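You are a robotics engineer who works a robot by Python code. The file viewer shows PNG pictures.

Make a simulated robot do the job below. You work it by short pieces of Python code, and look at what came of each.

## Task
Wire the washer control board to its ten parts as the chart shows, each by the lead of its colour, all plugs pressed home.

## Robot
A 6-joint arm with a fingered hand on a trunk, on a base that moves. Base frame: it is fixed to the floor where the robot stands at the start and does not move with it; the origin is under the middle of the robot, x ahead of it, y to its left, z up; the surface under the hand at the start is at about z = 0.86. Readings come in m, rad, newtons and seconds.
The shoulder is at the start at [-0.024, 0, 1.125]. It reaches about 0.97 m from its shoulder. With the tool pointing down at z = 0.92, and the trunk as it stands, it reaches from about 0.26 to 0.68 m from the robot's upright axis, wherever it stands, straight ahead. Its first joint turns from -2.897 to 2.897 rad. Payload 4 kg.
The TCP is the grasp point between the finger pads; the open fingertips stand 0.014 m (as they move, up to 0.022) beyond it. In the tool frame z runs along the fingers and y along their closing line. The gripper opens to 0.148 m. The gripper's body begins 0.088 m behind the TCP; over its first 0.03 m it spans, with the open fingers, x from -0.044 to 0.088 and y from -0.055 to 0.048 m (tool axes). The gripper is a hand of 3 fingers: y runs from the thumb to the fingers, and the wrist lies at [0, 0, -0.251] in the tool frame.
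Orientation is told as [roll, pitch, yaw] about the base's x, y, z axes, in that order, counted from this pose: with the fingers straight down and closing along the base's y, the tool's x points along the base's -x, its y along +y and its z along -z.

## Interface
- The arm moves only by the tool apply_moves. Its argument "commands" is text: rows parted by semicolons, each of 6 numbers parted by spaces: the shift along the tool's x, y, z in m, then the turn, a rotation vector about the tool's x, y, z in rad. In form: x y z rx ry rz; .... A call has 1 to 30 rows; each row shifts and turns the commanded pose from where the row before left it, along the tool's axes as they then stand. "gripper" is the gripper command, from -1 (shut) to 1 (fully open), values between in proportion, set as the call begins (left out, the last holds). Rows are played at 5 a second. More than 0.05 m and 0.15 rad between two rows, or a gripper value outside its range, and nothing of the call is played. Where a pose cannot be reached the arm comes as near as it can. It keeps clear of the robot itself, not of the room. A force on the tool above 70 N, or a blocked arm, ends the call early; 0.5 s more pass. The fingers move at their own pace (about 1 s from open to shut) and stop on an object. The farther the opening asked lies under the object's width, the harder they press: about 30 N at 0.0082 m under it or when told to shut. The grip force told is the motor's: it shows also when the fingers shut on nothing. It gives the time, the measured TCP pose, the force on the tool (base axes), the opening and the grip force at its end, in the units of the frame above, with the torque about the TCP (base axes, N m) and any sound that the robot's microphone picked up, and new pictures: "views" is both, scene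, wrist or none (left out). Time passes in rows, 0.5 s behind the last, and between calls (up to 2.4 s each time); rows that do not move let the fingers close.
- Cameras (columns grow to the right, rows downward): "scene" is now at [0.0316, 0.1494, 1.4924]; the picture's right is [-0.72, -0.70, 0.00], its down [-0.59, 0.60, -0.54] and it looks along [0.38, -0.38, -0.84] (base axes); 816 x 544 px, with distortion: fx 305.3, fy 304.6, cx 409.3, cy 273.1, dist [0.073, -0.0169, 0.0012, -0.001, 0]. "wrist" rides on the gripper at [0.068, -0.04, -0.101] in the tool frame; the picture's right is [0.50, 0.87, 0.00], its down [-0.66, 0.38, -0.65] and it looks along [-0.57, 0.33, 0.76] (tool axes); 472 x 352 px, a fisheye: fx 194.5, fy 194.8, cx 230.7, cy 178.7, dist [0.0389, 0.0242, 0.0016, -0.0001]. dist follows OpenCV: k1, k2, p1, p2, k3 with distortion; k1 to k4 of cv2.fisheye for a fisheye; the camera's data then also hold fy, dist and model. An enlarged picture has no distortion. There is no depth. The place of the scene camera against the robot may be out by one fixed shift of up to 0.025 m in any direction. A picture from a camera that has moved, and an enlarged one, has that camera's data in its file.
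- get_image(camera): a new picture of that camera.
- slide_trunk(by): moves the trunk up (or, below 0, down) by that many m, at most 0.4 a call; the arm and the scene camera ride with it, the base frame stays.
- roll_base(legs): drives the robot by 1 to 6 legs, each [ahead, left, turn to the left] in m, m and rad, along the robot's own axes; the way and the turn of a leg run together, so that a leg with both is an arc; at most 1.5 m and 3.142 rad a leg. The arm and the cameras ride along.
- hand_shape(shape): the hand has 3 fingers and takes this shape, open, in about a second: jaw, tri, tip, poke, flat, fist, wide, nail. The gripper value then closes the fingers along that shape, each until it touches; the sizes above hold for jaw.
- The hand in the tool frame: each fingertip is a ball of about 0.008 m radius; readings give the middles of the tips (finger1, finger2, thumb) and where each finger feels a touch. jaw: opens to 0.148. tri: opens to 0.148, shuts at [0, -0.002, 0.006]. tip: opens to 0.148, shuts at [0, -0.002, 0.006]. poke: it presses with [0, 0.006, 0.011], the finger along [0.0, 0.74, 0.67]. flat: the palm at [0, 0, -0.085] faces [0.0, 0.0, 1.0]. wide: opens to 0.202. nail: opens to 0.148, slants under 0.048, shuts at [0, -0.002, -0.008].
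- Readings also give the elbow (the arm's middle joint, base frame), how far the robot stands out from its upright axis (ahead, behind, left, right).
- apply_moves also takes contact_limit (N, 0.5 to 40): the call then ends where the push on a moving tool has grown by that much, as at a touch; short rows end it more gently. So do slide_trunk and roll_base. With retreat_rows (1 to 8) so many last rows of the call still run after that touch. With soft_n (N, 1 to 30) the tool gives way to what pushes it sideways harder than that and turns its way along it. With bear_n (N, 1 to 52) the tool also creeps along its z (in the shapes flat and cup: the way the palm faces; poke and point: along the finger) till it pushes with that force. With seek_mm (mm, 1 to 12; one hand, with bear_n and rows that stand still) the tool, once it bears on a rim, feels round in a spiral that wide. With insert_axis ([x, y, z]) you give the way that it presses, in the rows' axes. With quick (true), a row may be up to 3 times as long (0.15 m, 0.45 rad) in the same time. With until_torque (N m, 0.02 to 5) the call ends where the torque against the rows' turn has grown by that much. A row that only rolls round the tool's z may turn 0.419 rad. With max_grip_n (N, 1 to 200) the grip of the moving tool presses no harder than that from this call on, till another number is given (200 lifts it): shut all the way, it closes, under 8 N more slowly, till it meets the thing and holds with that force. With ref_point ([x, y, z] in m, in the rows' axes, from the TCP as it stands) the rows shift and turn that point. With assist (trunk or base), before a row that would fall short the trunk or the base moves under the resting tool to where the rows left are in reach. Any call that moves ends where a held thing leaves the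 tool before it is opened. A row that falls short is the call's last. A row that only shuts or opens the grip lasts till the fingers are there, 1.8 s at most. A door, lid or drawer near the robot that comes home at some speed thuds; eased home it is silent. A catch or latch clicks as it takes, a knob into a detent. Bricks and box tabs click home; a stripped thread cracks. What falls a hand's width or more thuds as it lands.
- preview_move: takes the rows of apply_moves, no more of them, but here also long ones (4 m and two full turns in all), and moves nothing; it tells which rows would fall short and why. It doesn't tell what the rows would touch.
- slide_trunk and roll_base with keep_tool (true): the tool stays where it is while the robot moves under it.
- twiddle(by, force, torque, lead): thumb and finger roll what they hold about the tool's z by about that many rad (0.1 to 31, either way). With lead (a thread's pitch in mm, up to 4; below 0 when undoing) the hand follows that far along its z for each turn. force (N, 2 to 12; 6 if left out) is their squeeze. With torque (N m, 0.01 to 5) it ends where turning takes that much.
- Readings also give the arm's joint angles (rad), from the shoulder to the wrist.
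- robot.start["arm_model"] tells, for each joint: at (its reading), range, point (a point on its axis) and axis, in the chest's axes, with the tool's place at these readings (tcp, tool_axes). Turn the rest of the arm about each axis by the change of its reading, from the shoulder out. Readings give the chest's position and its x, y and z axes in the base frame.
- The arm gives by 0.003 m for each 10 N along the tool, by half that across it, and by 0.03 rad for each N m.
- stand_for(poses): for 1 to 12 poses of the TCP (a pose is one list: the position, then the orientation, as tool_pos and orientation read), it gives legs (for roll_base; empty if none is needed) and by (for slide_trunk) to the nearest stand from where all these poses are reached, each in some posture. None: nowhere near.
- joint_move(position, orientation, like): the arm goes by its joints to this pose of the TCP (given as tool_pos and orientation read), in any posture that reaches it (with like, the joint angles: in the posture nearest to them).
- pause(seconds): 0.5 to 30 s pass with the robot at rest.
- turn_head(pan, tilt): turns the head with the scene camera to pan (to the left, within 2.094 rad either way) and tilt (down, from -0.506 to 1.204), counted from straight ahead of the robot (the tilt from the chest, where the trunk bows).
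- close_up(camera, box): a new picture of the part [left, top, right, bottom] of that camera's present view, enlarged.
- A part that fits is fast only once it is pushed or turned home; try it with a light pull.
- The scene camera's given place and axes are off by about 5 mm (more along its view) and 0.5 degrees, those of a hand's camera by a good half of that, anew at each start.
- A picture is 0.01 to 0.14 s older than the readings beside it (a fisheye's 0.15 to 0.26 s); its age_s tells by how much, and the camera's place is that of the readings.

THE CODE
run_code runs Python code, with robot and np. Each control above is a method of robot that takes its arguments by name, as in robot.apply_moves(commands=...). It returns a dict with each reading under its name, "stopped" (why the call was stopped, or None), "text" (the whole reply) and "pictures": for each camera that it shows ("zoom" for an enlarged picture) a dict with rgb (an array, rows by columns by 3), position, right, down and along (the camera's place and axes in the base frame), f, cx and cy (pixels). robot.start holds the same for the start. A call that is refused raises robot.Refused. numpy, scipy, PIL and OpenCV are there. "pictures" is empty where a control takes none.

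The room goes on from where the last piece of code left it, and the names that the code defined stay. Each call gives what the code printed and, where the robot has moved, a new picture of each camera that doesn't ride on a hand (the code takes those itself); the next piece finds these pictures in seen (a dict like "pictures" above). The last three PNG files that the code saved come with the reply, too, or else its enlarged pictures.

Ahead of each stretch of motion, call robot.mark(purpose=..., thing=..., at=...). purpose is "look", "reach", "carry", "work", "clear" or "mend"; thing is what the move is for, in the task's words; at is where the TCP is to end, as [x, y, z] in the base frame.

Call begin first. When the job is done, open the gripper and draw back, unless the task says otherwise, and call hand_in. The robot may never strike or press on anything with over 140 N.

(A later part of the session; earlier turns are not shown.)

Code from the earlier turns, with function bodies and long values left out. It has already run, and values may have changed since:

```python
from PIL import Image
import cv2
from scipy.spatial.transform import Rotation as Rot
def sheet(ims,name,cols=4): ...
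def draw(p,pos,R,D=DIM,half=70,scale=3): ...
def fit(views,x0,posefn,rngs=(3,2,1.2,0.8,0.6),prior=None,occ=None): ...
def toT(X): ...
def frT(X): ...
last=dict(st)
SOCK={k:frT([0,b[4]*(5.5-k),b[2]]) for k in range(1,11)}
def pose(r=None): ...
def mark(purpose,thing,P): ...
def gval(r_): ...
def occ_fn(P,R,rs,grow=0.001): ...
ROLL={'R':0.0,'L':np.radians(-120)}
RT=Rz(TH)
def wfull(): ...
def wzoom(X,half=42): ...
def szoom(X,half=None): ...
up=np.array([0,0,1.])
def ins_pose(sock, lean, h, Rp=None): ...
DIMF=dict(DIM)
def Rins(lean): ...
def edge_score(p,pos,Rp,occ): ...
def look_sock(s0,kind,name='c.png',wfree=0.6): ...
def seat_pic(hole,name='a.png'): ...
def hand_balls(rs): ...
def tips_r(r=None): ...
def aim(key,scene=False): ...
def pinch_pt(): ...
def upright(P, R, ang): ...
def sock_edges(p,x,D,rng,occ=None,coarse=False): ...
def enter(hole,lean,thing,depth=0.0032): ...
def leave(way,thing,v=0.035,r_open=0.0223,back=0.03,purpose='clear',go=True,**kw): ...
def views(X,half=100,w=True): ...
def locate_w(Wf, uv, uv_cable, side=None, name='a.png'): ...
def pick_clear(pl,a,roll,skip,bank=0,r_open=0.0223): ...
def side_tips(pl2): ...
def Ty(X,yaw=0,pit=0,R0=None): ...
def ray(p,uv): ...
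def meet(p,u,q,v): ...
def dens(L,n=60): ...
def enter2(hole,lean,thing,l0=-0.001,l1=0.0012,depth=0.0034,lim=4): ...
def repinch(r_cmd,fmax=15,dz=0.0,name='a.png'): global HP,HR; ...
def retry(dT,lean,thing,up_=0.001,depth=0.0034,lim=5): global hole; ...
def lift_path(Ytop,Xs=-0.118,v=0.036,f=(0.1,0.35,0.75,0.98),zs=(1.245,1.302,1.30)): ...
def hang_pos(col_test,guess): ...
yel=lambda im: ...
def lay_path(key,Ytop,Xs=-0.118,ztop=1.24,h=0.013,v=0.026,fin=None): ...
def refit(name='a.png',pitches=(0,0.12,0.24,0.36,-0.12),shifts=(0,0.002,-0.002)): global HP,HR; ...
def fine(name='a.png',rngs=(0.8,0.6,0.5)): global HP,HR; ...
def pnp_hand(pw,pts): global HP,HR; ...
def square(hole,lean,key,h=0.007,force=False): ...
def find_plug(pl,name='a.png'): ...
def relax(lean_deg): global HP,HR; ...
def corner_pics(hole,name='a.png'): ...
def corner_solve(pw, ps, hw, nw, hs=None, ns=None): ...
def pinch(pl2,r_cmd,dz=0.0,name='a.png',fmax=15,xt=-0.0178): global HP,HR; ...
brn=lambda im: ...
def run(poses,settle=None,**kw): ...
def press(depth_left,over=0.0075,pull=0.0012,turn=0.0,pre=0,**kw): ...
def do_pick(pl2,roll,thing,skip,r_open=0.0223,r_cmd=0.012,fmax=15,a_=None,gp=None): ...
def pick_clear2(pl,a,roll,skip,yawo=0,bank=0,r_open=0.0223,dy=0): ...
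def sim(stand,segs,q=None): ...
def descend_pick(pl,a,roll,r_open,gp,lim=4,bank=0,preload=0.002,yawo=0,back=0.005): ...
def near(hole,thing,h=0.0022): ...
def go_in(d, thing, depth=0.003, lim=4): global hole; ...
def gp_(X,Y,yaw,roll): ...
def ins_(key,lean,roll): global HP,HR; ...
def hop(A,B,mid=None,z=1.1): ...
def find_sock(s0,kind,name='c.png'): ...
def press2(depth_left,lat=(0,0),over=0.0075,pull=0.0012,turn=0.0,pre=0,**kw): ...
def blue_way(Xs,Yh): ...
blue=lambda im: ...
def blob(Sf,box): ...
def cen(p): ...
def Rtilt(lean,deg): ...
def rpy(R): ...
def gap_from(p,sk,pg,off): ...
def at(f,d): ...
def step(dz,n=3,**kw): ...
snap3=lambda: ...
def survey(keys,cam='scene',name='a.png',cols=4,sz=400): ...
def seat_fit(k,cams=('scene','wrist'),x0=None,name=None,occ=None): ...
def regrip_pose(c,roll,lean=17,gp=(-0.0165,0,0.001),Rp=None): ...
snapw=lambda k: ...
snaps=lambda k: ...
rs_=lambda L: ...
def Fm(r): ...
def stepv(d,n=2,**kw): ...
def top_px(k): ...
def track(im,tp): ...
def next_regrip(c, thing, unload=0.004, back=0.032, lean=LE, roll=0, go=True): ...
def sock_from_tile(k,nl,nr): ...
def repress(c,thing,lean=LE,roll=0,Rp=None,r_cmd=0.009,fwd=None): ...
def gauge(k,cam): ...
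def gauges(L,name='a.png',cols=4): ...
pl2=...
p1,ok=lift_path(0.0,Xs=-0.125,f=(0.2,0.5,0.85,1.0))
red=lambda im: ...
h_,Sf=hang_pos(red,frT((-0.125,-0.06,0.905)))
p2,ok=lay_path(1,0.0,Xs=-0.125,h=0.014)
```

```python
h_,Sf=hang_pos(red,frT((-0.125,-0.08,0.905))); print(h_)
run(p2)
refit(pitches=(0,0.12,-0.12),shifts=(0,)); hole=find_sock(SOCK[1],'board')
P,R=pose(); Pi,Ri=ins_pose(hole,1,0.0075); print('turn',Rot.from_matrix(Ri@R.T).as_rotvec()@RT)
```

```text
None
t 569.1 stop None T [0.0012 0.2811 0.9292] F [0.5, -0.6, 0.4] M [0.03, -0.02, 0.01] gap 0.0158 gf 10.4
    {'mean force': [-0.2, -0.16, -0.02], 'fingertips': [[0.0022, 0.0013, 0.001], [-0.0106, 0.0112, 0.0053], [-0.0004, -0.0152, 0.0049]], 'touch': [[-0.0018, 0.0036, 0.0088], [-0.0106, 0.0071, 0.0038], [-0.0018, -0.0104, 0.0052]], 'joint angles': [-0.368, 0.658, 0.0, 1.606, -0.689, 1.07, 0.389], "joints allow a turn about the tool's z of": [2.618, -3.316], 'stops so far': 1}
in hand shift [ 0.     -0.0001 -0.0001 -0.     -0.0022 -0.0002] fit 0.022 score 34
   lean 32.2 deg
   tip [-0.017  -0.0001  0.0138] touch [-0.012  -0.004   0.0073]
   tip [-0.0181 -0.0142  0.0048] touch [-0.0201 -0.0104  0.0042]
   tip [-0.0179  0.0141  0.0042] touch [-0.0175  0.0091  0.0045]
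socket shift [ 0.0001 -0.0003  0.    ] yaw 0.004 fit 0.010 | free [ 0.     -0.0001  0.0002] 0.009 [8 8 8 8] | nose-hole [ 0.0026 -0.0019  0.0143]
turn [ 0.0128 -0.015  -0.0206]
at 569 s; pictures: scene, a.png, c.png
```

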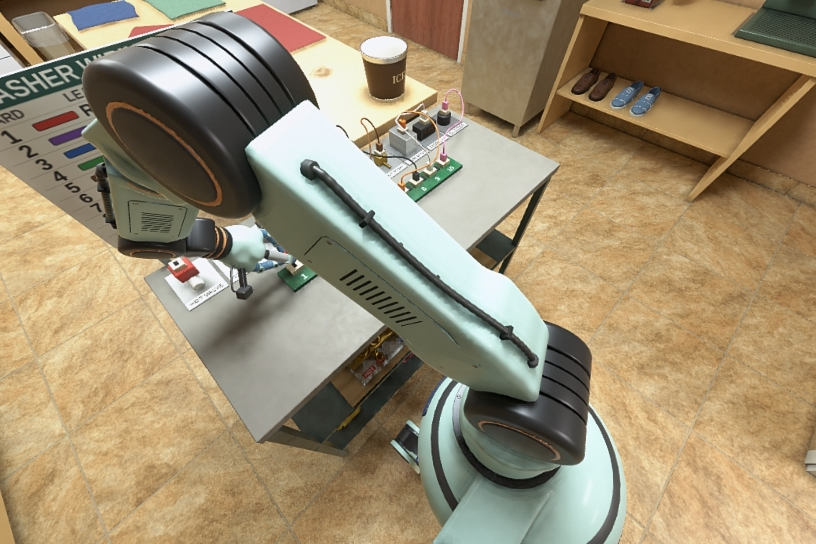

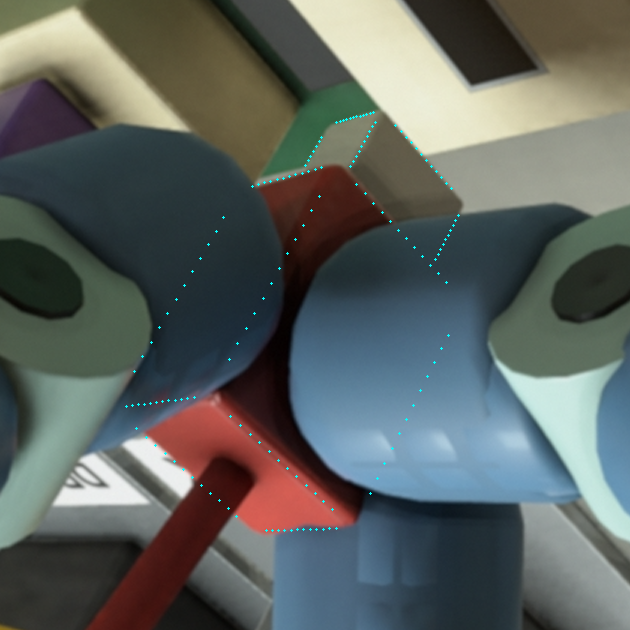

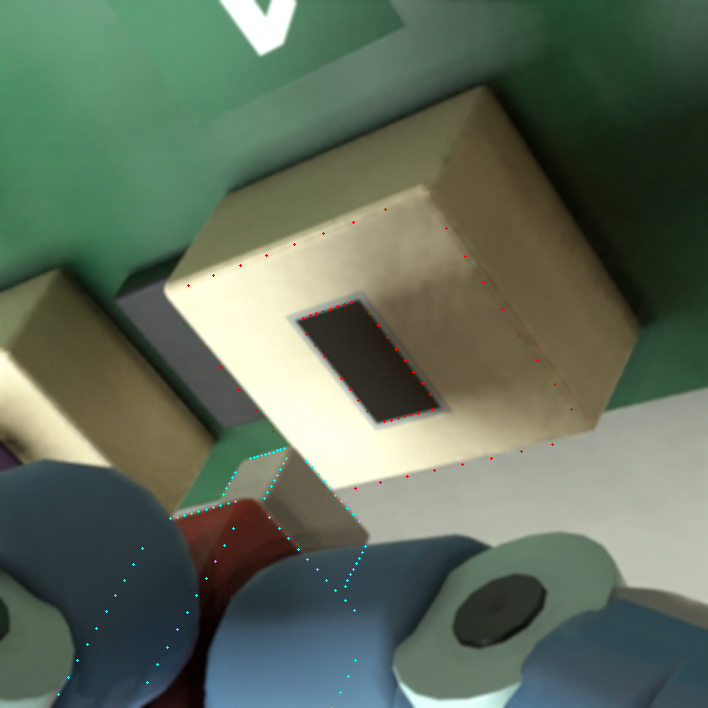

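```python
pw,ps=near(hole,'red lead',h=0.002)
survey([3,4,5,6,7,8,9,10,'cold','level','door','drain'],'wrist','b.png')
Wf=wfull(); Image.fromarray(Wf['rgb']).resize((944,704),Image.BICUBIC).save('c.png')
```

```text
t 570.1 stop None T [-0.      0.2815  0.916 ] F [1.3, -0.7, 0.2] M [0.02, -0.02, 0.01] gap 0.0158 gf 10.6
    {'mean force': [-0.04, 0.18, -0.06], 'fingertips': [[0.0022, 0.0013, 0.001], [-0.0106, 0.0112, 0.0053], [-0.0004, -0.0152, 0.0049]], 'touch': [[-0.0017, 0.0038, 0.0088], [-0.0099, 0.0055, 0.005], [-0.0017, -0.0101, 0.0055]], 'joint angles': [-0.37, 0.675, 0.0, 1.614, -0.698, 1.051, 0.41], "joints allow a turn about the tool's z of": [2.443, -3.316], 'stops so far': 1}
[ 0.0013 -0.0015  0.0011]
at 570 s; pictures: scene, a.png, b.png, c.png
```

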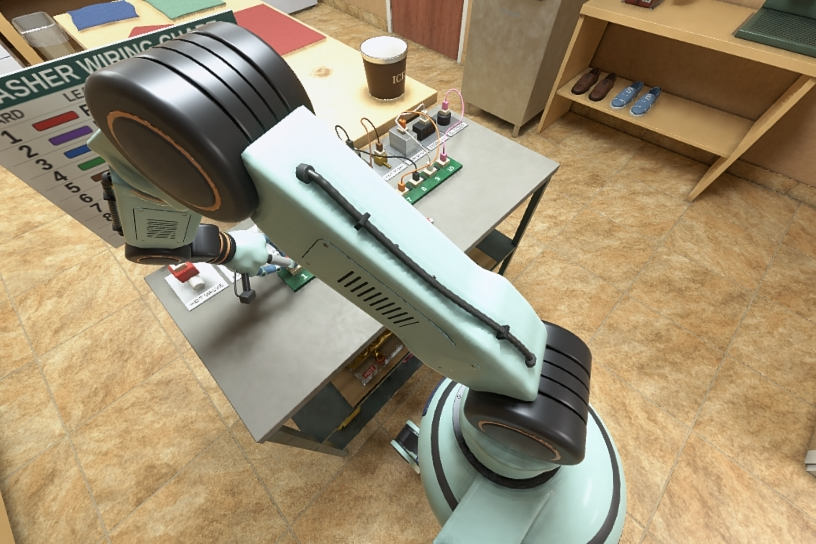

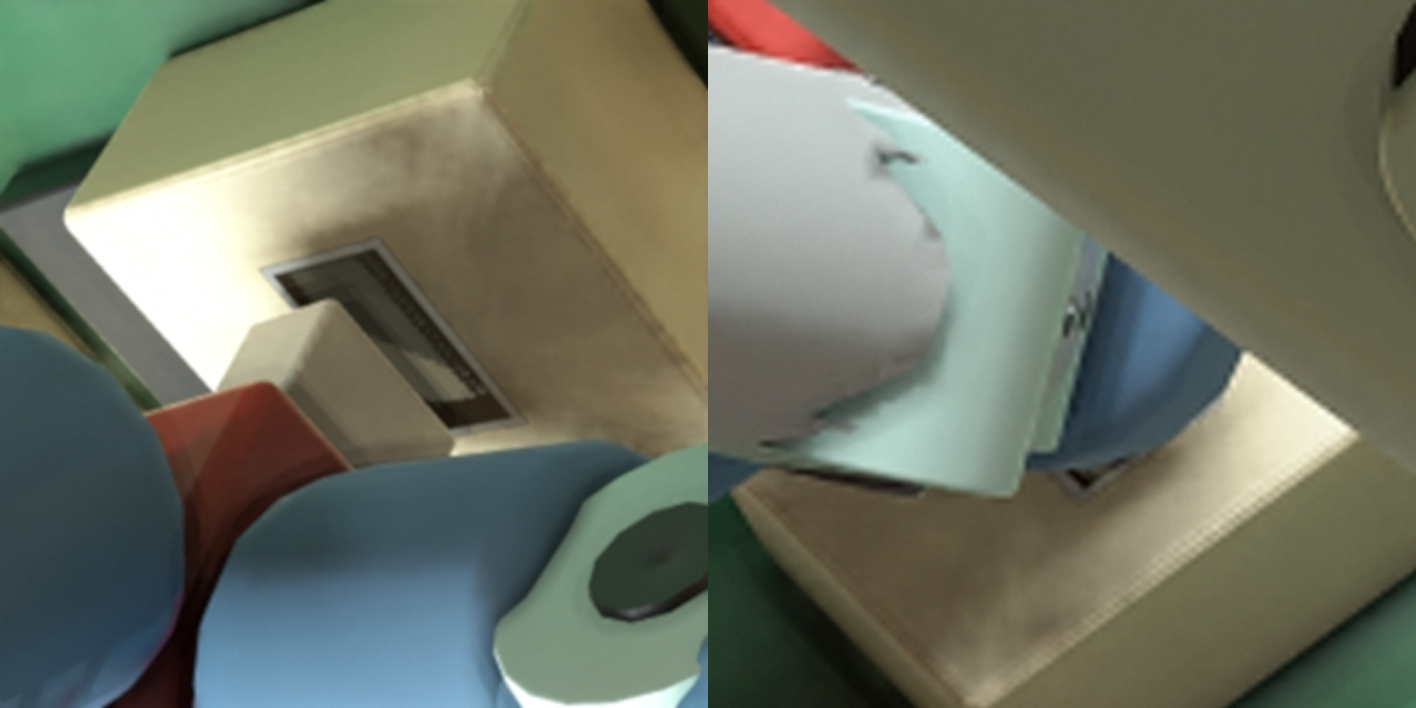

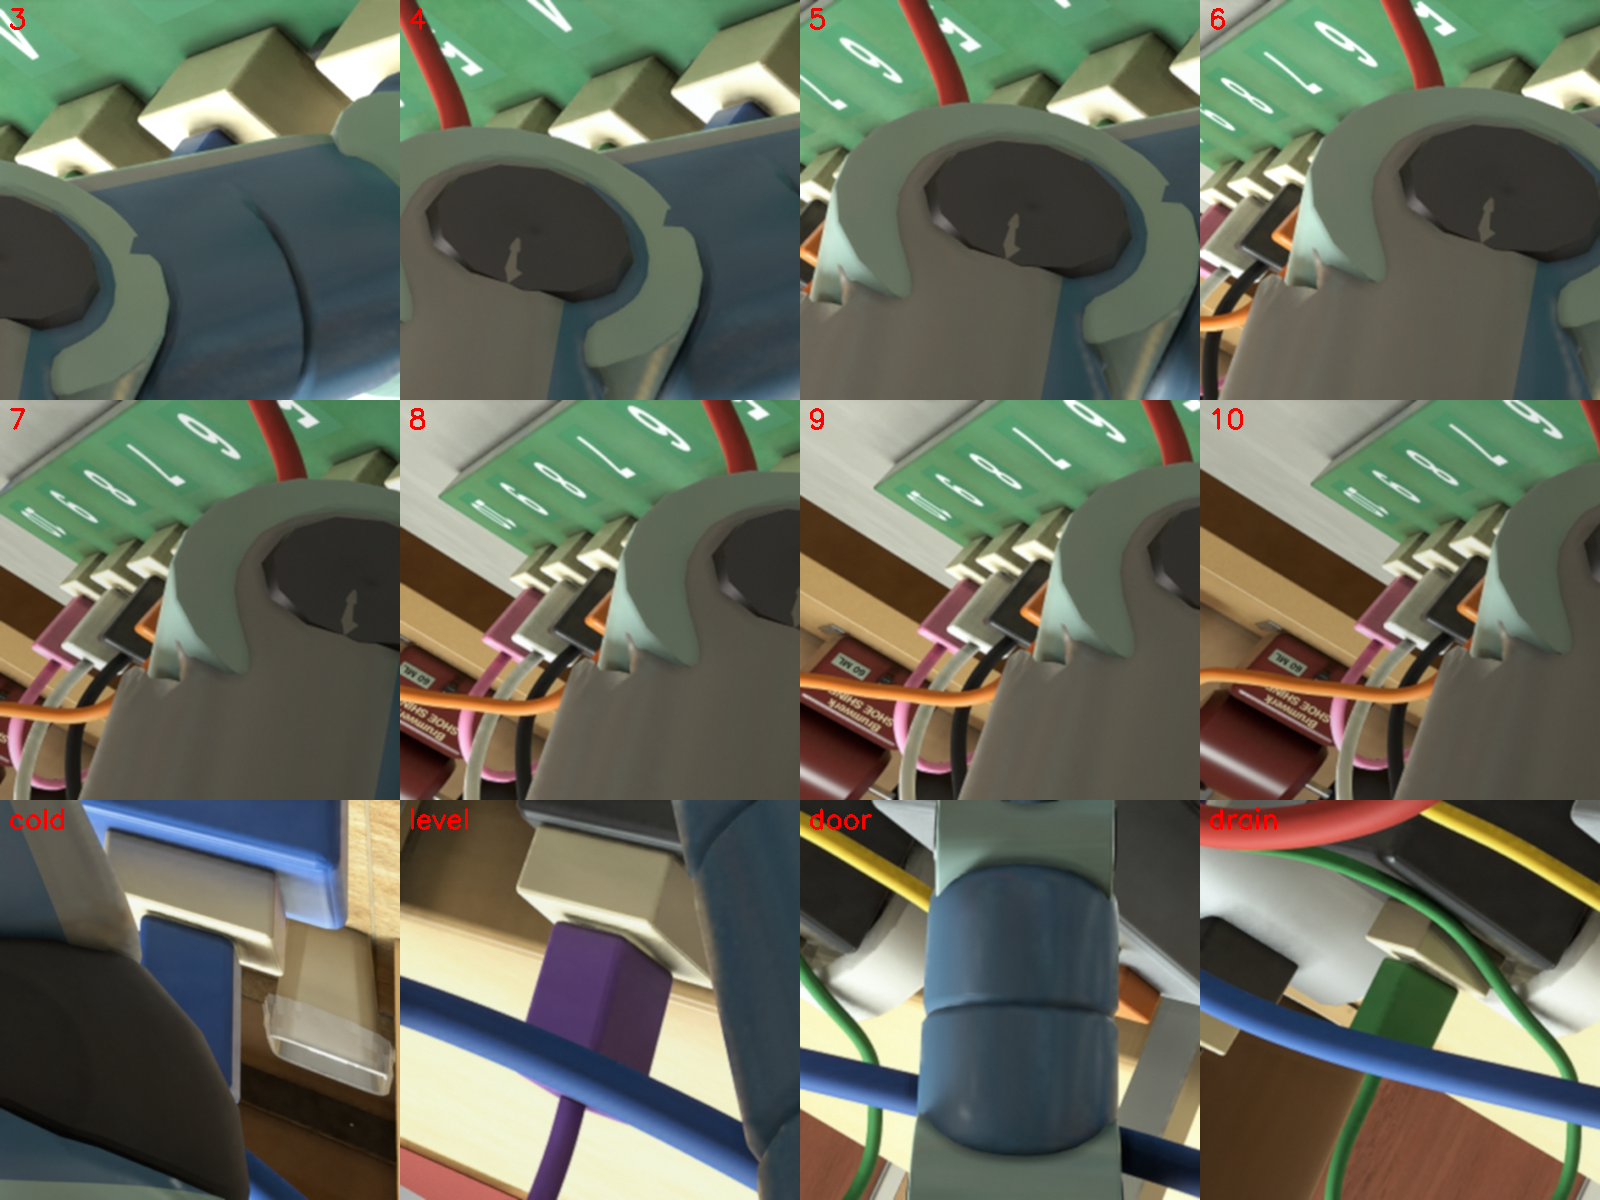

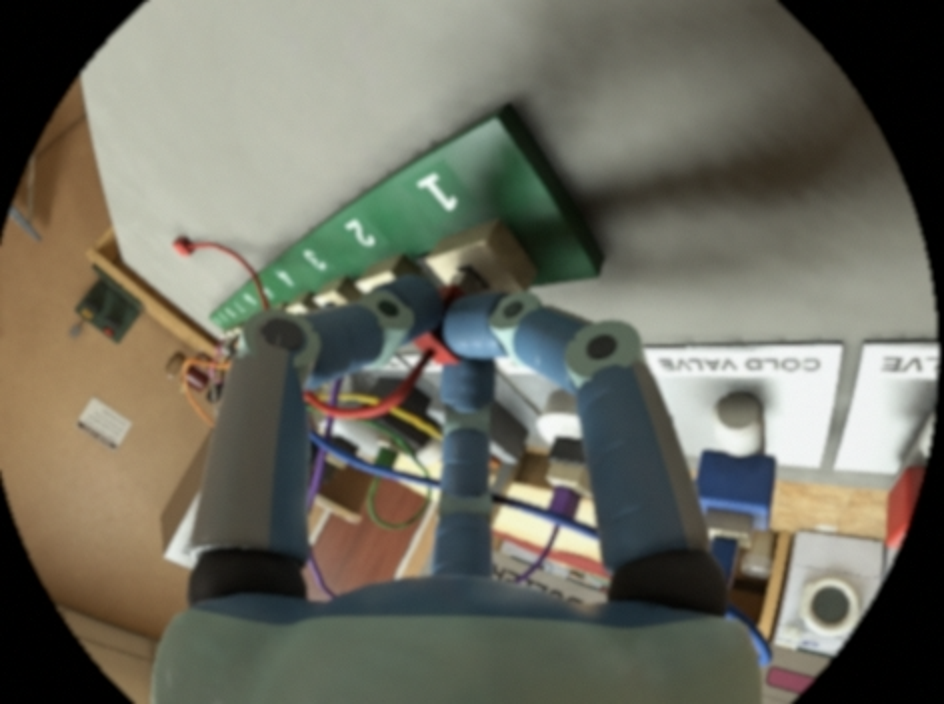

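```python
d1=corner_solve(pw,ps,(374,250),(331,298)); d2=corner_solve(pw,ps,(274,277),(256,326)); d3=corner_solve(pw,ps,(510,417),(455,440))
fine('a.png'); hole=look_sock(hole,'board','c.png')
```

```text
wrist [ 2.3481 -5.3802  0.    ] [ 0.7135 -1.2168 -1.    ]
wrist [ 2.942 -4.175  0.   ] [ 0.7206 -1.2948 -1.    ]
wrist [ 0.9288 -5.0419  0.    ] [ 0.8477 -1.2119 -1.    ]
fine [-0.     -0.0001 -0.     -0.0195  0.0058  0.0019] fit 0.044 score 34 lean 31.8
   tip [-0.0171 -0.0003  0.0137] touch [-0.012  -0.0042  0.0073]
   tip [-0.0181 -0.0142  0.0044] touch [-0.019  -0.0086  0.0033]
   tip [-0.0179  0.0141  0.0044] touch [-0.0172  0.0089  0.0046]
socket shift [0.0004 0.0016 0.    ] yaw 0.002 fit 0.008 | free [ 0.0006  0.0013 -0.0003] 0.011 [8 0 3 8] | nose-hole [ 0.001  -0.0031  0.0011]
at 570 s; pictures: a.png, c.png
```

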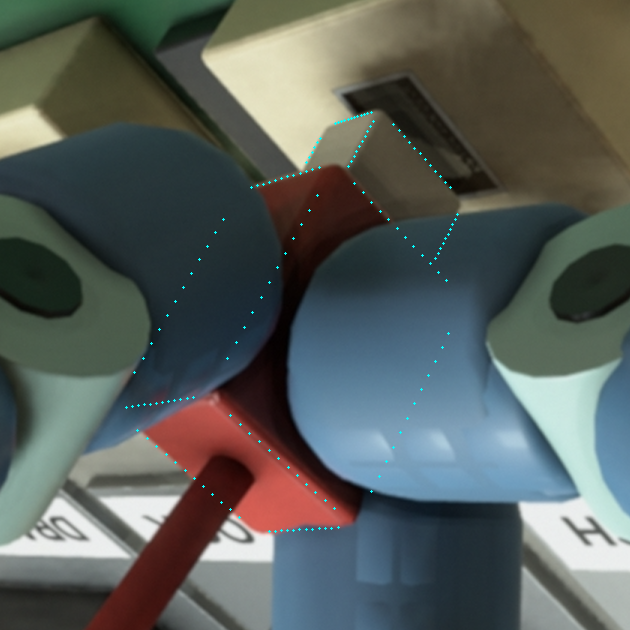

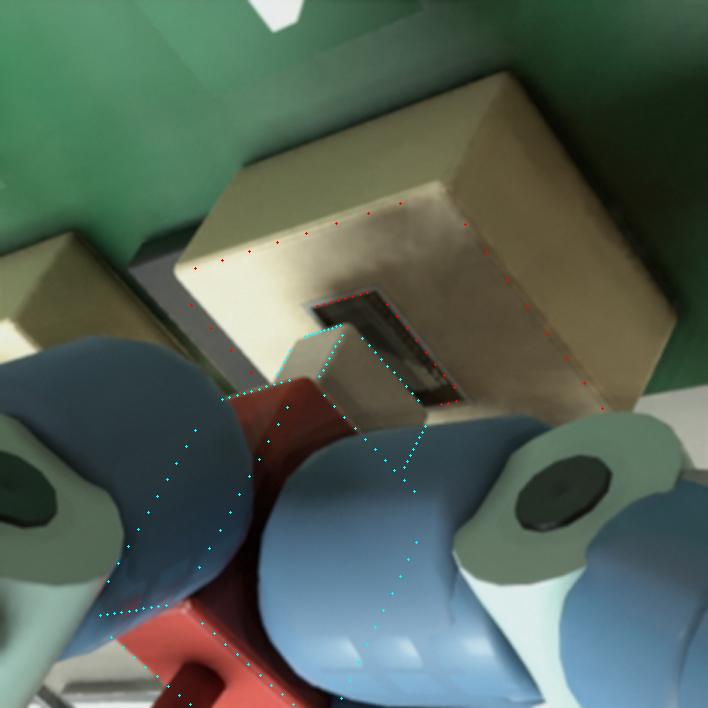

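```python
P,R=pose(); r=run([(P+RT@np.array([-0.0005,0.0027,0.0]),R)]); hole=hole
fine('a.png'); hole=look_sock(hole,'board','c.png'); pw,ps=corner_pics(hole,'b.png')
```

```text
t 570.8 stop None T [-0.001   0.2845  0.9166] F [0.7, -0.2, -0.1] M [0.0, 0.0, 0.0] gap 0.0158 gf 10.3
    {'mean force': [-0.06, -0.41, -0.36], 'fingertips': [[0.0022, 0.0013, 0.001], [-0.0106, 0.0112, 0.0053], [-0.0004, -0.0152, 0.0049]], 'touch': [[-0.0026, 0.004, 0.0088], [-0.01, 0.0063, 0.0049], [-0.0023, -0.0104, 0.0046]], 'joint angles': [-0.377, 0.677, 0.0, 1.613, -0.696, 1.054, 0.414], "joints allow a turn about the tool's z of": [2.443, -3.316], 'stops so far': 1}
fine [ 0.0003 -0.0001 -0.0004  0.0117 -0.0158 -0.0004] fit 0.039 score 35 lean 32.7
   tip [-0.0172  0.      0.0144] touch [-0.0126 -0.0044  0.0073]
   tip [-0.0184 -0.014   0.0053] touch [-0.0192 -0.0092  0.0044]
   tip [-0.0181  0.0143  0.0049] touch [-0.0185  0.0092  0.0051]
socket shift [-0.0003 -0.0011  0.    ] yaw 0.003 fit 0.017 | free [-0.0003 -0.0011  0.    ] 0.012 [4 0 0 8] | nose-hole [0.0005 0.0007 0.0014]
at 571 s; pictures: scene, a.png, c.png, b.png
```

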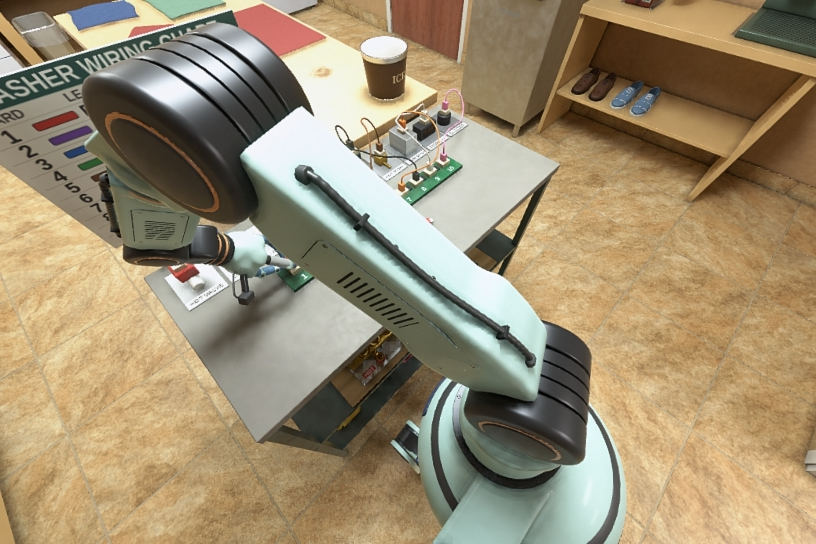

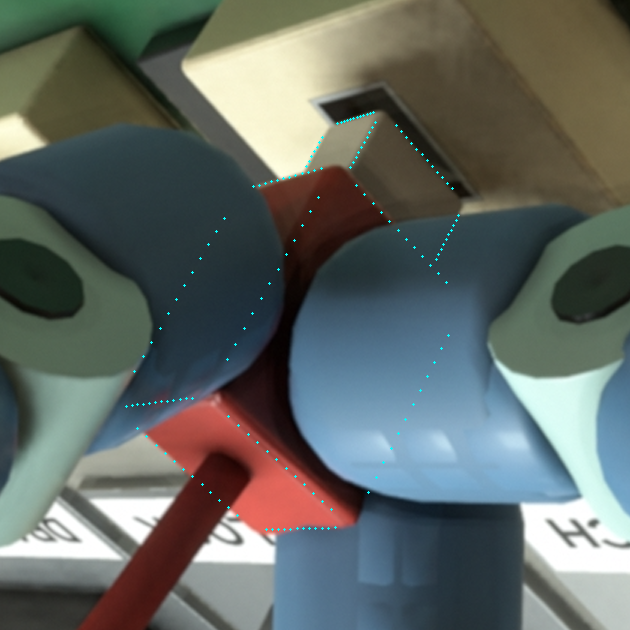

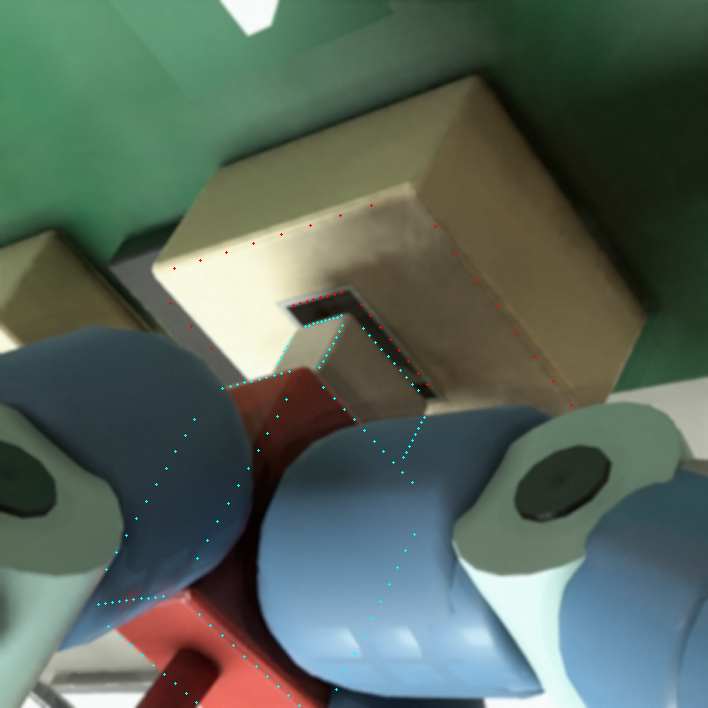

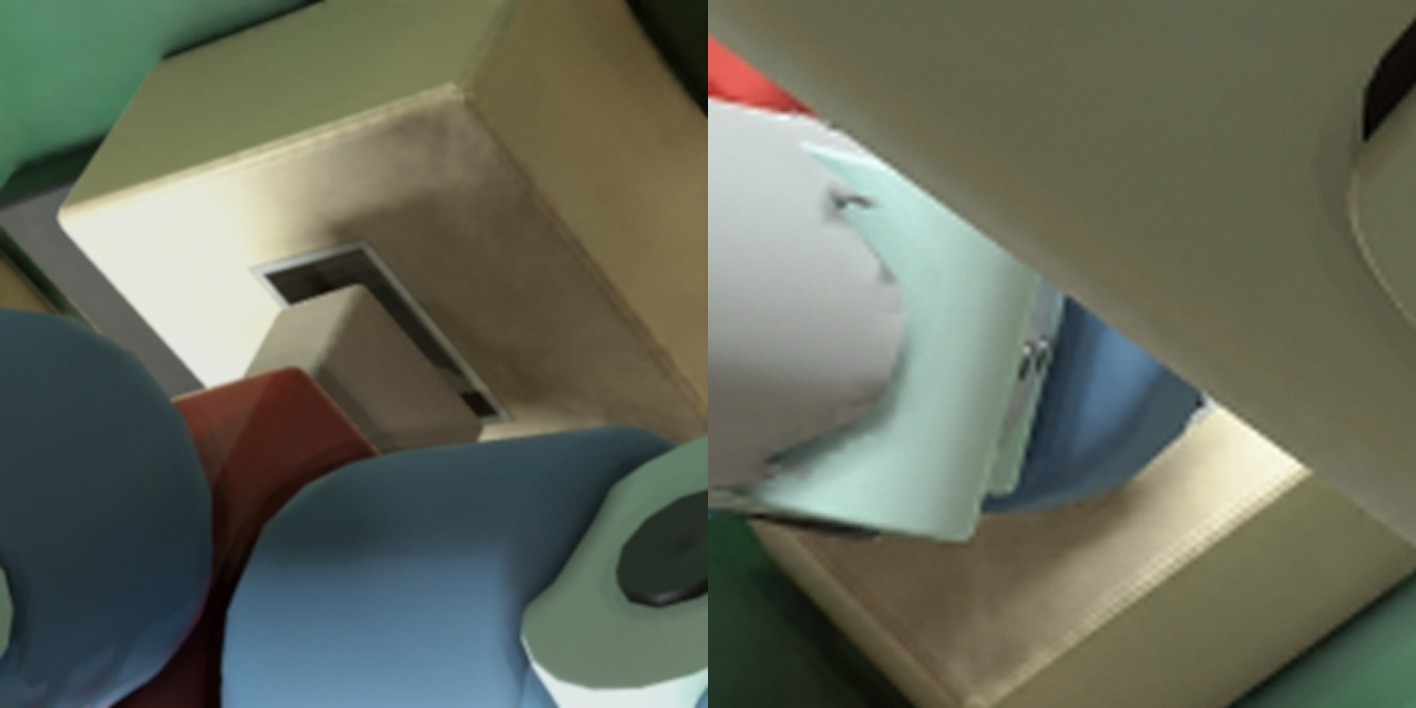

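```python
go_in(np.array([0.0004,0.0007,0.0015]),'red lead',depth=0.0035)
```

```text
t 572.4 stop None T [-0.0018  0.2851  0.9132] F [0.1, 1.7, 2.5] M [-0.02, -0.01, -0.01] gap 0.0158 gf 14.7
    {'mean force': [0.13, -0.07, 2.25], 'fingertips': [[0.0015, 0.0029, 0.0014], [-0.0106, 0.0112, 0.0053], [-0.0004, -0.0152, 0.0049]], 'touch': [[-0.0039, 0.0038, 0.0089], [-0.0094, 0.0065, 0.0051], [-0.0023, -0.0098, 0.0048]], 'joint angles': [-0.377, 0.682, 0.0, 1.614, -0.7, 1.049, 0.419], "joints allow a turn about the tool's z of": [2.443, -3.316], 'stops so far': 1}
[-0.0004  0.0012 -0.0019]
at 572 s; pictures: scene, a.png
```

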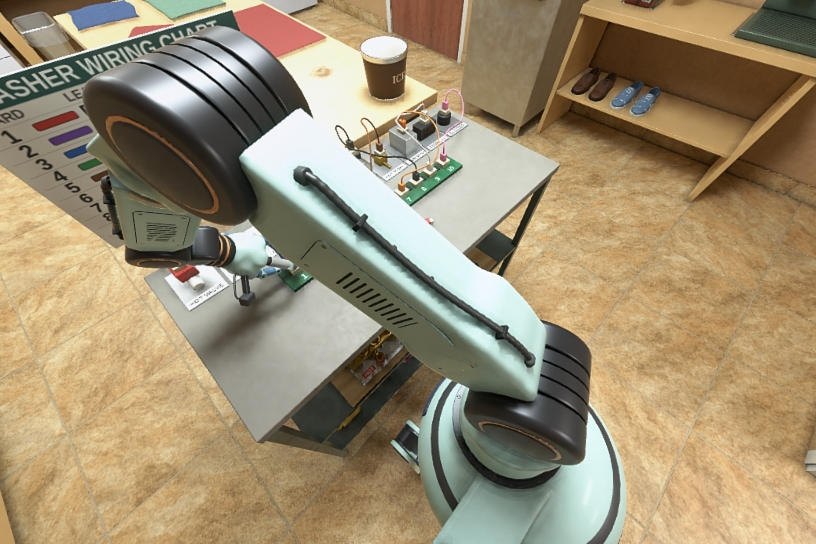

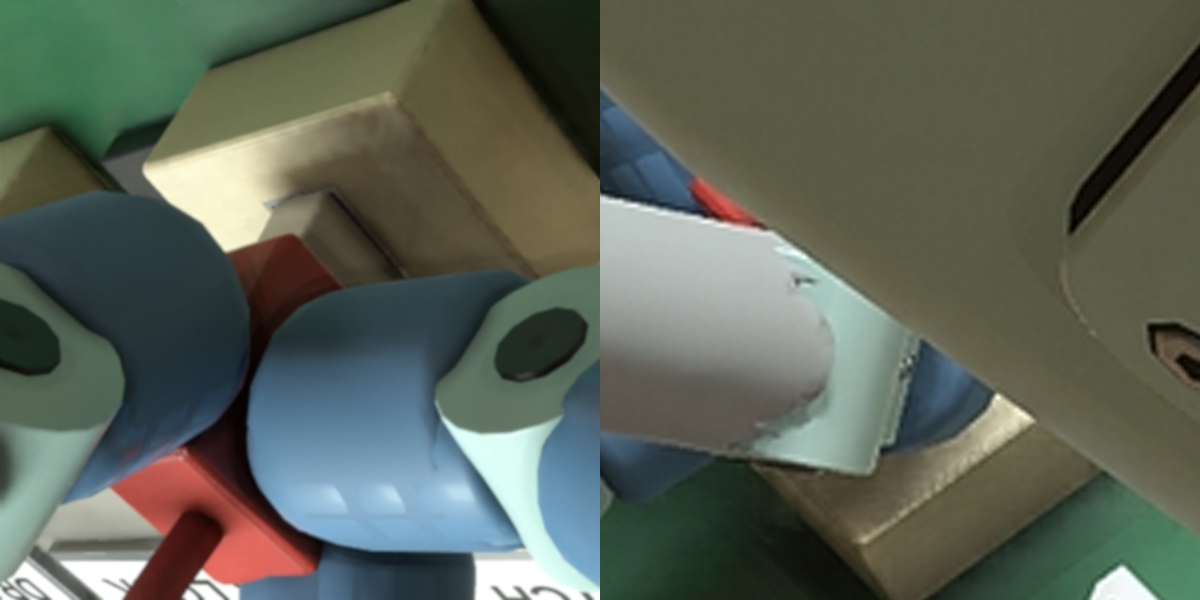

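```python
def press3(tot,lat=(0,0),turn=0.0,pre=1,**kw):
    P0_,R=pose(); P=P0_+RT@np.r_[lat,0]; k=int(np.ceil(tot/0.0022))
    def at(d,f):
        P_,R_=upright(P,R,turn*f); return P_-up*d,R_
    pp=[at(0.0004*(i+1),0.1*(i+1)) for i in range(pre)]+[at(tot*(i+1)/k,min(1,(i+1+pre*0.3)/3)) for i in range(k)]+[at(tot,1)]*2
    r=run(pp,contact_limit=22,**kw); print('F',Fm(r).round(1),'sunk',(pose()[0]-P0_)@RT,r.get('heard')); return r
mark('work','red lead',pose()[0]-up*0.007)
r=press3(0.0152,lat=(0.0003,-0.0004),turn=np.radians(7),pre=1,gripper=gval(0.010),max_grip_n=16)
seat_pic(hole)
```

```text
t 574.6 stop None T [-0.0015  0.2874  0.9044] F [2.1, 3.7, 20.2] M [-0.14, 0.01, 0.01] gap 0.0164 gf 15.8
    {'mean force': [1.74, 2.55, 20.69], 'fingertips': [[-0.0001, 0.0012, -0.0022], [-0.0106, 0.0112, 0.0053], [0.0, -0.013, 0.0049]], 'touch': [[-0.0053, 0.0022, 0.0043], [-0.0088, 0.0065, 0.0051], [-0.0014, -0.0101, 0.0048]], 'joint angles': [-0.335, 0.649, 0.0, 1.655, -0.618, 0.935, 0.344], "joints allow a turn about the tool's z of": [2.618, -3.316], 'stops so far': 1}
F [ 1.   2.9 20.7] sunk [ 0.0002  0.0022 -0.0088] None
at 575 s; pictures: scene, a.png
```

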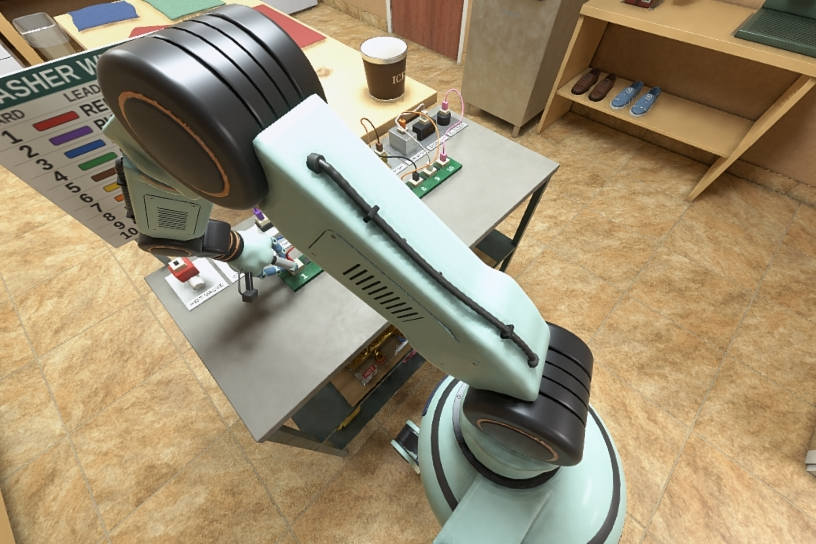

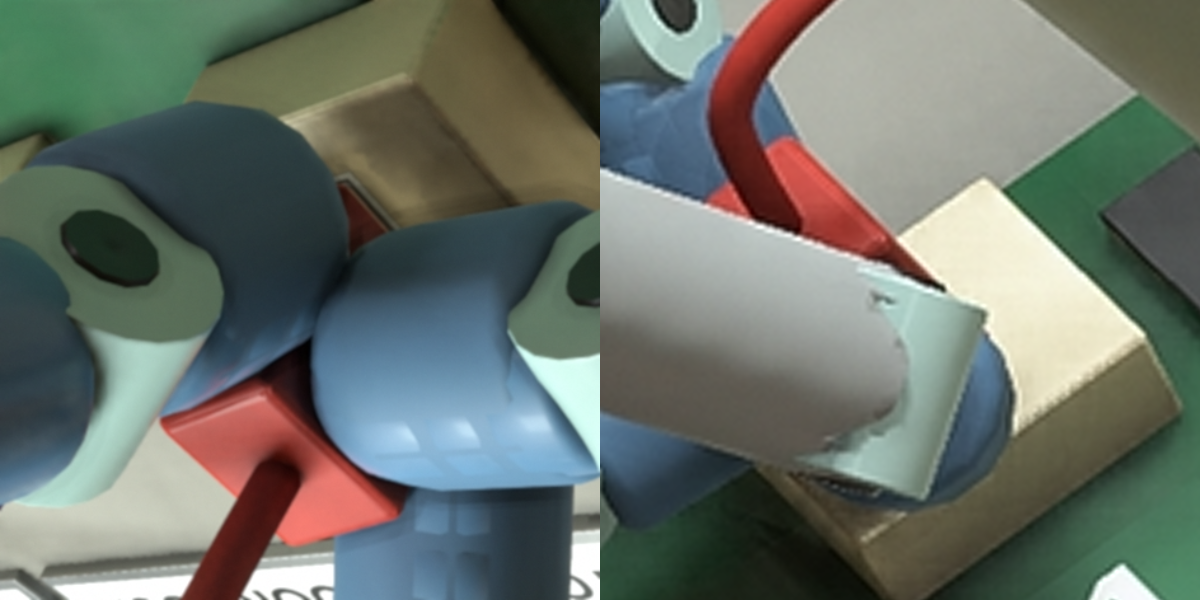

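```python
P,R=pose(); occ=occ_fn(P,R,tips_r(),0.002); pw=wzoom(hole+up*0.012,36); ps=szoom(hole+up*0.012,12); best=None
Dp=dict(DIMF,Ln=1e-5,Wn=1e-5,Tn=1e-5)
g=lambda x,i=0:(hole+RT@x[:3],Rot.from_rotvec(RT@x[3:]).as_matrix()@Rins(1),Dp)
for tl in (0,-0.15,-0.3,0.15):
    for gp_0 in (0.001,0.003,0.005):
        x,e=fit([pw],np.array([0,0,gp_0,tl,0,0]),g,rngs=(3,2,1.2,0.8),occ=occ,prior=lambda x:np.r_[x[:2]/0.002*0.3,x[3:]/0.3*0.3]); s=edge_score(pw,*g(x)[:2],occ)
        if best is None or s>best[0]: best=(s,x)
print(best[0],best[1][:3]*1000,np.degrees(best[1][3:]))
sheet([draw(pw,*g(best[1])[:2],D=Dp,half=200,scale=1.8),cv2.resize(ps['rgb'][60:480,200:620],(720,720),interpolation=cv2.INTER_CUBIC)],'a.png')
print('touch',[None if t is None else (toT(P+R@np.array(t))-toT(hole)).round(4) for t in last['touch']],'tips',[(toT(P+R@np.array(t))-toT(hole)).round(4) for t in last['fingertips']])
```

```text
7.9014189936584955 [-0.6712 -0.1992  7.4528] [-0.2399 -3.8811  2.6026]
touch [array([0.0037, 0.011 , 0.0157]), array([0.0091, 0.0094, 0.0158]), array([-0.0091,  0.0094,  0.0154])] tips [array([0.0005, 0.0177, 0.0195]), array([0.0141, 0.0096, 0.0157]), array([-0.0123,  0.0094,  0.0151])]
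at 575 s; pictures: a.png
```

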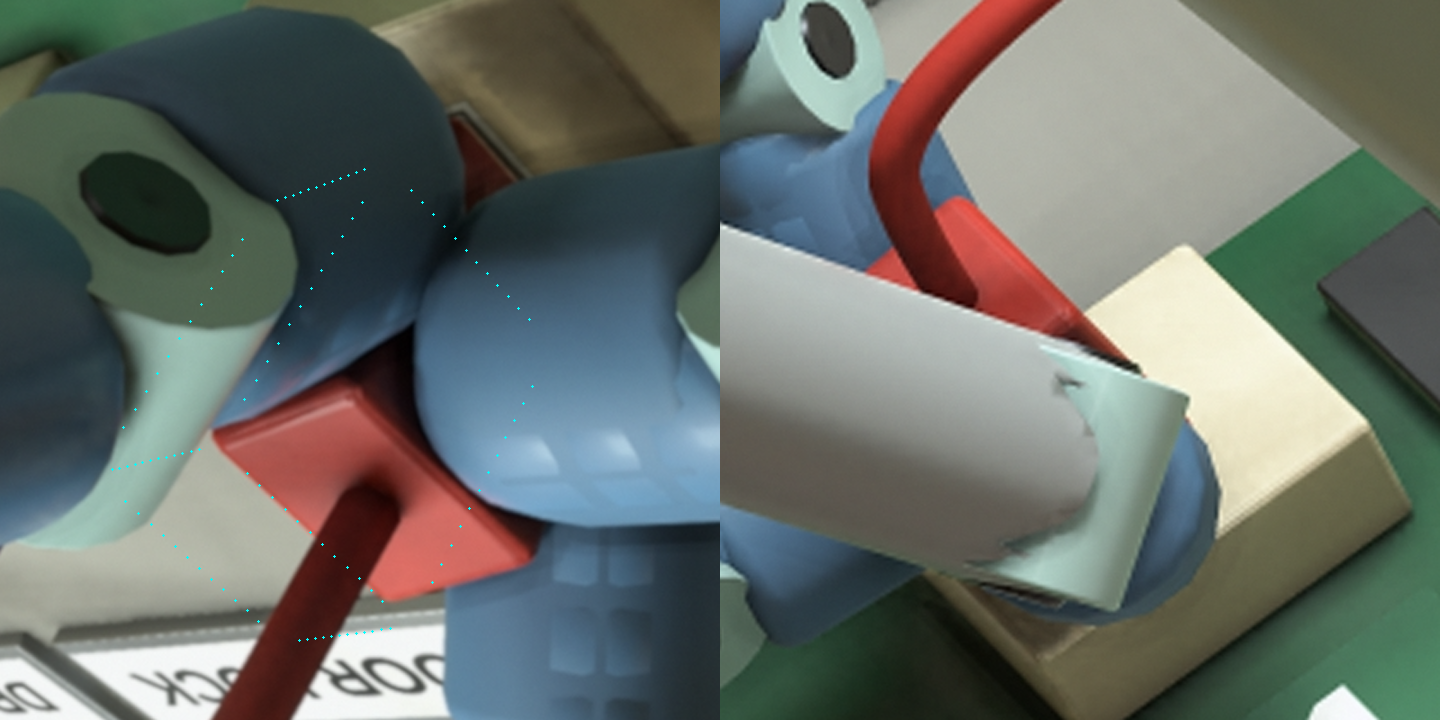

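```python
P,R=pose(); mv=lambda y,z:(P+RT@np.array([0,y,z]),R)
mark('mend','red lead',P+RT@np.array([0,-0.005,-0.002]))
r=run([mv(-0.001,0.003),mv(-0.003,0.005),mv(-0.005,0.0045),mv(-0.0062,0.0025),mv(-0.0062,0.001),mv(-0.0062,0.001),mv(-0.0062,0.001)]); print('F',Fm(r).round(1),r.get('heard'))
P,R=pose(); print('touch',[None if t is None else (toT(P+R@np.array(t))-toT(hole)).round(4) for t in last['touch']])
pw=wzoom(hole+up*0.012,36); ps=szoom(hole+up*0.012,12)
sheet([cv2.resize(pw['rgb'],(720,720),interpolation=cv2.INTER_CUBIC),cv2.resize(ps['rgb'][60:480,200:620],(720,720),interpolation=cv2.INTER_CUBIC)],'a.png')
```

```text
t 576.1 stop None T [0.0003 0.2834 0.9032] F [3.4, 9.5, 11.6] M [0.05, -0.02, 0.0] gap 0.0164 gf 15.5
    {'mean force': [2.02, 7.97, 10.95], 'fingertips': [[0.0005, 0.0007, -0.0013], [-0.0099, 0.011, 0.0047], [0.0, -0.013, 0.0049]], 'touch': [[-0.0035, 0.0028, 0.0072], [-0.0088, 0.007, 0.005], [-0.0022, -0.0106, 0.0055]], 'joint angles': [-0.325, 0.649, 0.0, 1.66, -0.614, 0.923, 0.332], "joints allow a turn about the tool's z of": [2.618, -3.316], 'heard': 'snap', 'stops so far': 1}
F [-0.2  8.2 11. ] snap
touch [array([0.0055, 0.0075, 0.011 ]), array([0.0114, 0.0057, 0.0145]), array([-0.0074,  0.0043,  0.0139])]
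at 576 s; pictures: scene, a.png
```

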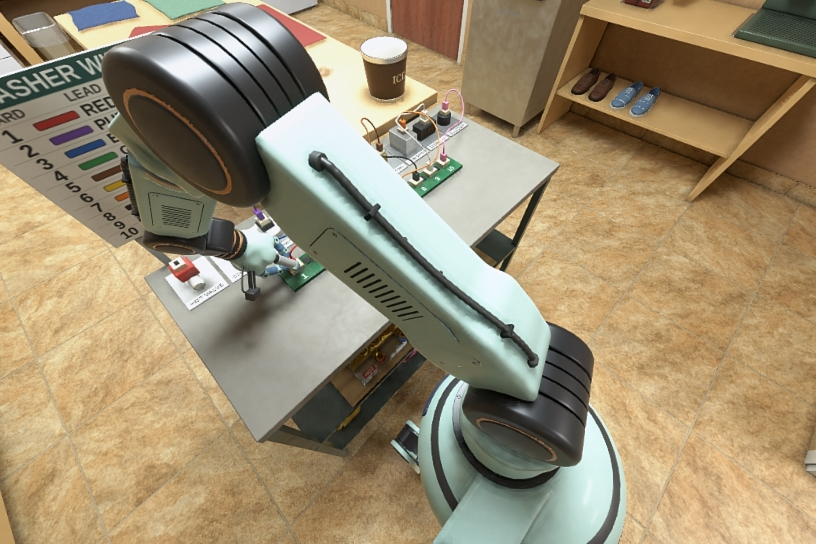

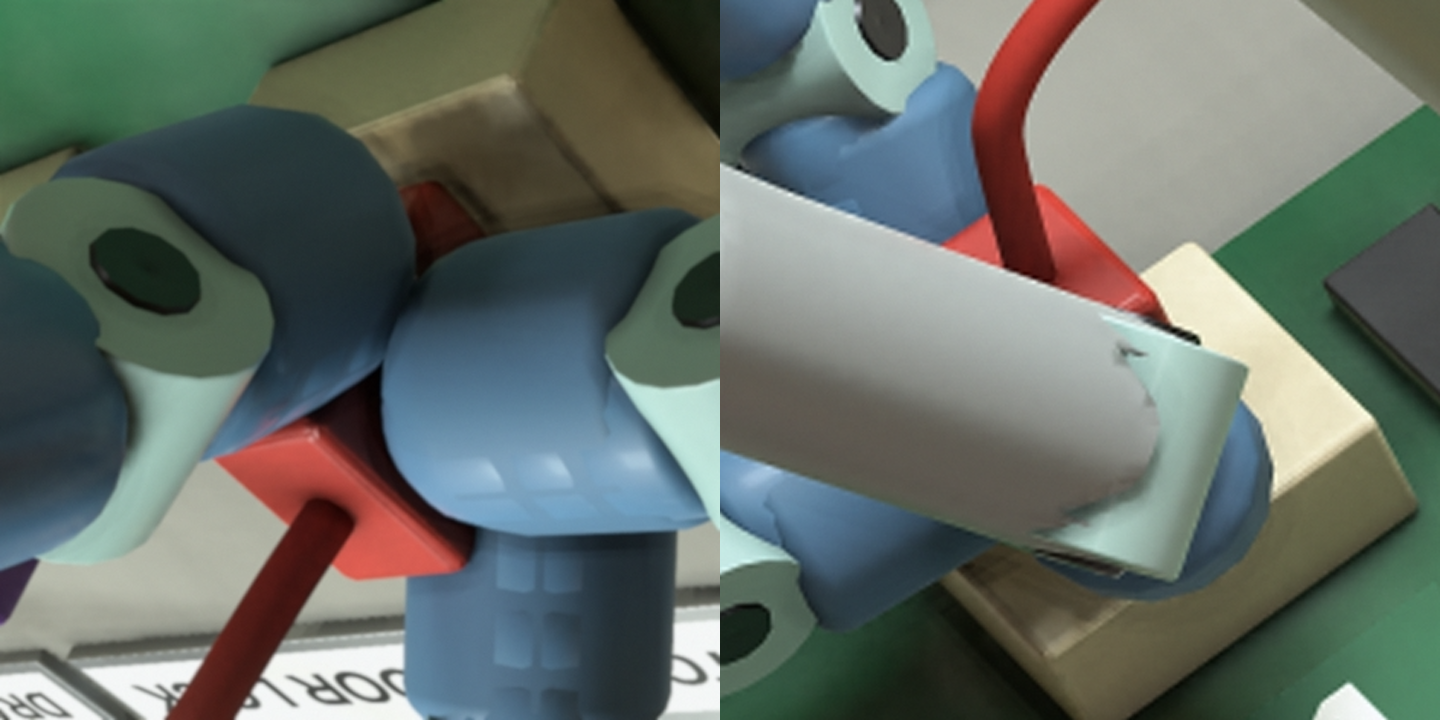

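```python
mark('work','red lead',pose()[0])
r=stepv((0,0.0016,-0.0012))
def gentle_check():
    # ease off into a pull of about 3 N, then press back down to about 10 N
    r=stepv((0,0,Fm(last)[2]*0.00036+0.0016)); 
    if Fm(r)[2]>-1.5: r=stepv((0,0,0.0014))
    fz=Fm(r)[2]; r=stepv((0,0,-(11-fz)*0.00040)); return fz
print('pull',gentle_check())
seat_pic(hole)
```

```text
d [ 0.   1.6 -1.2] F [ 0.4  5.4 14.6] T [-0.0008  0.2832  0.9011] gf 15.5 None None
d [0.     0.     6.8452] F [ 0.4  4.9 -1.8] T [-0.0019  0.2832  0.9037] gf 16.0 None None
d [ 0.     0.    -5.128] F [ 0.5  5.5 11.1] T [-0.0021  0.2829  0.9036] gf 16.1 None None
pull -1.82
at 579 s; pictures: scene, a.png
```

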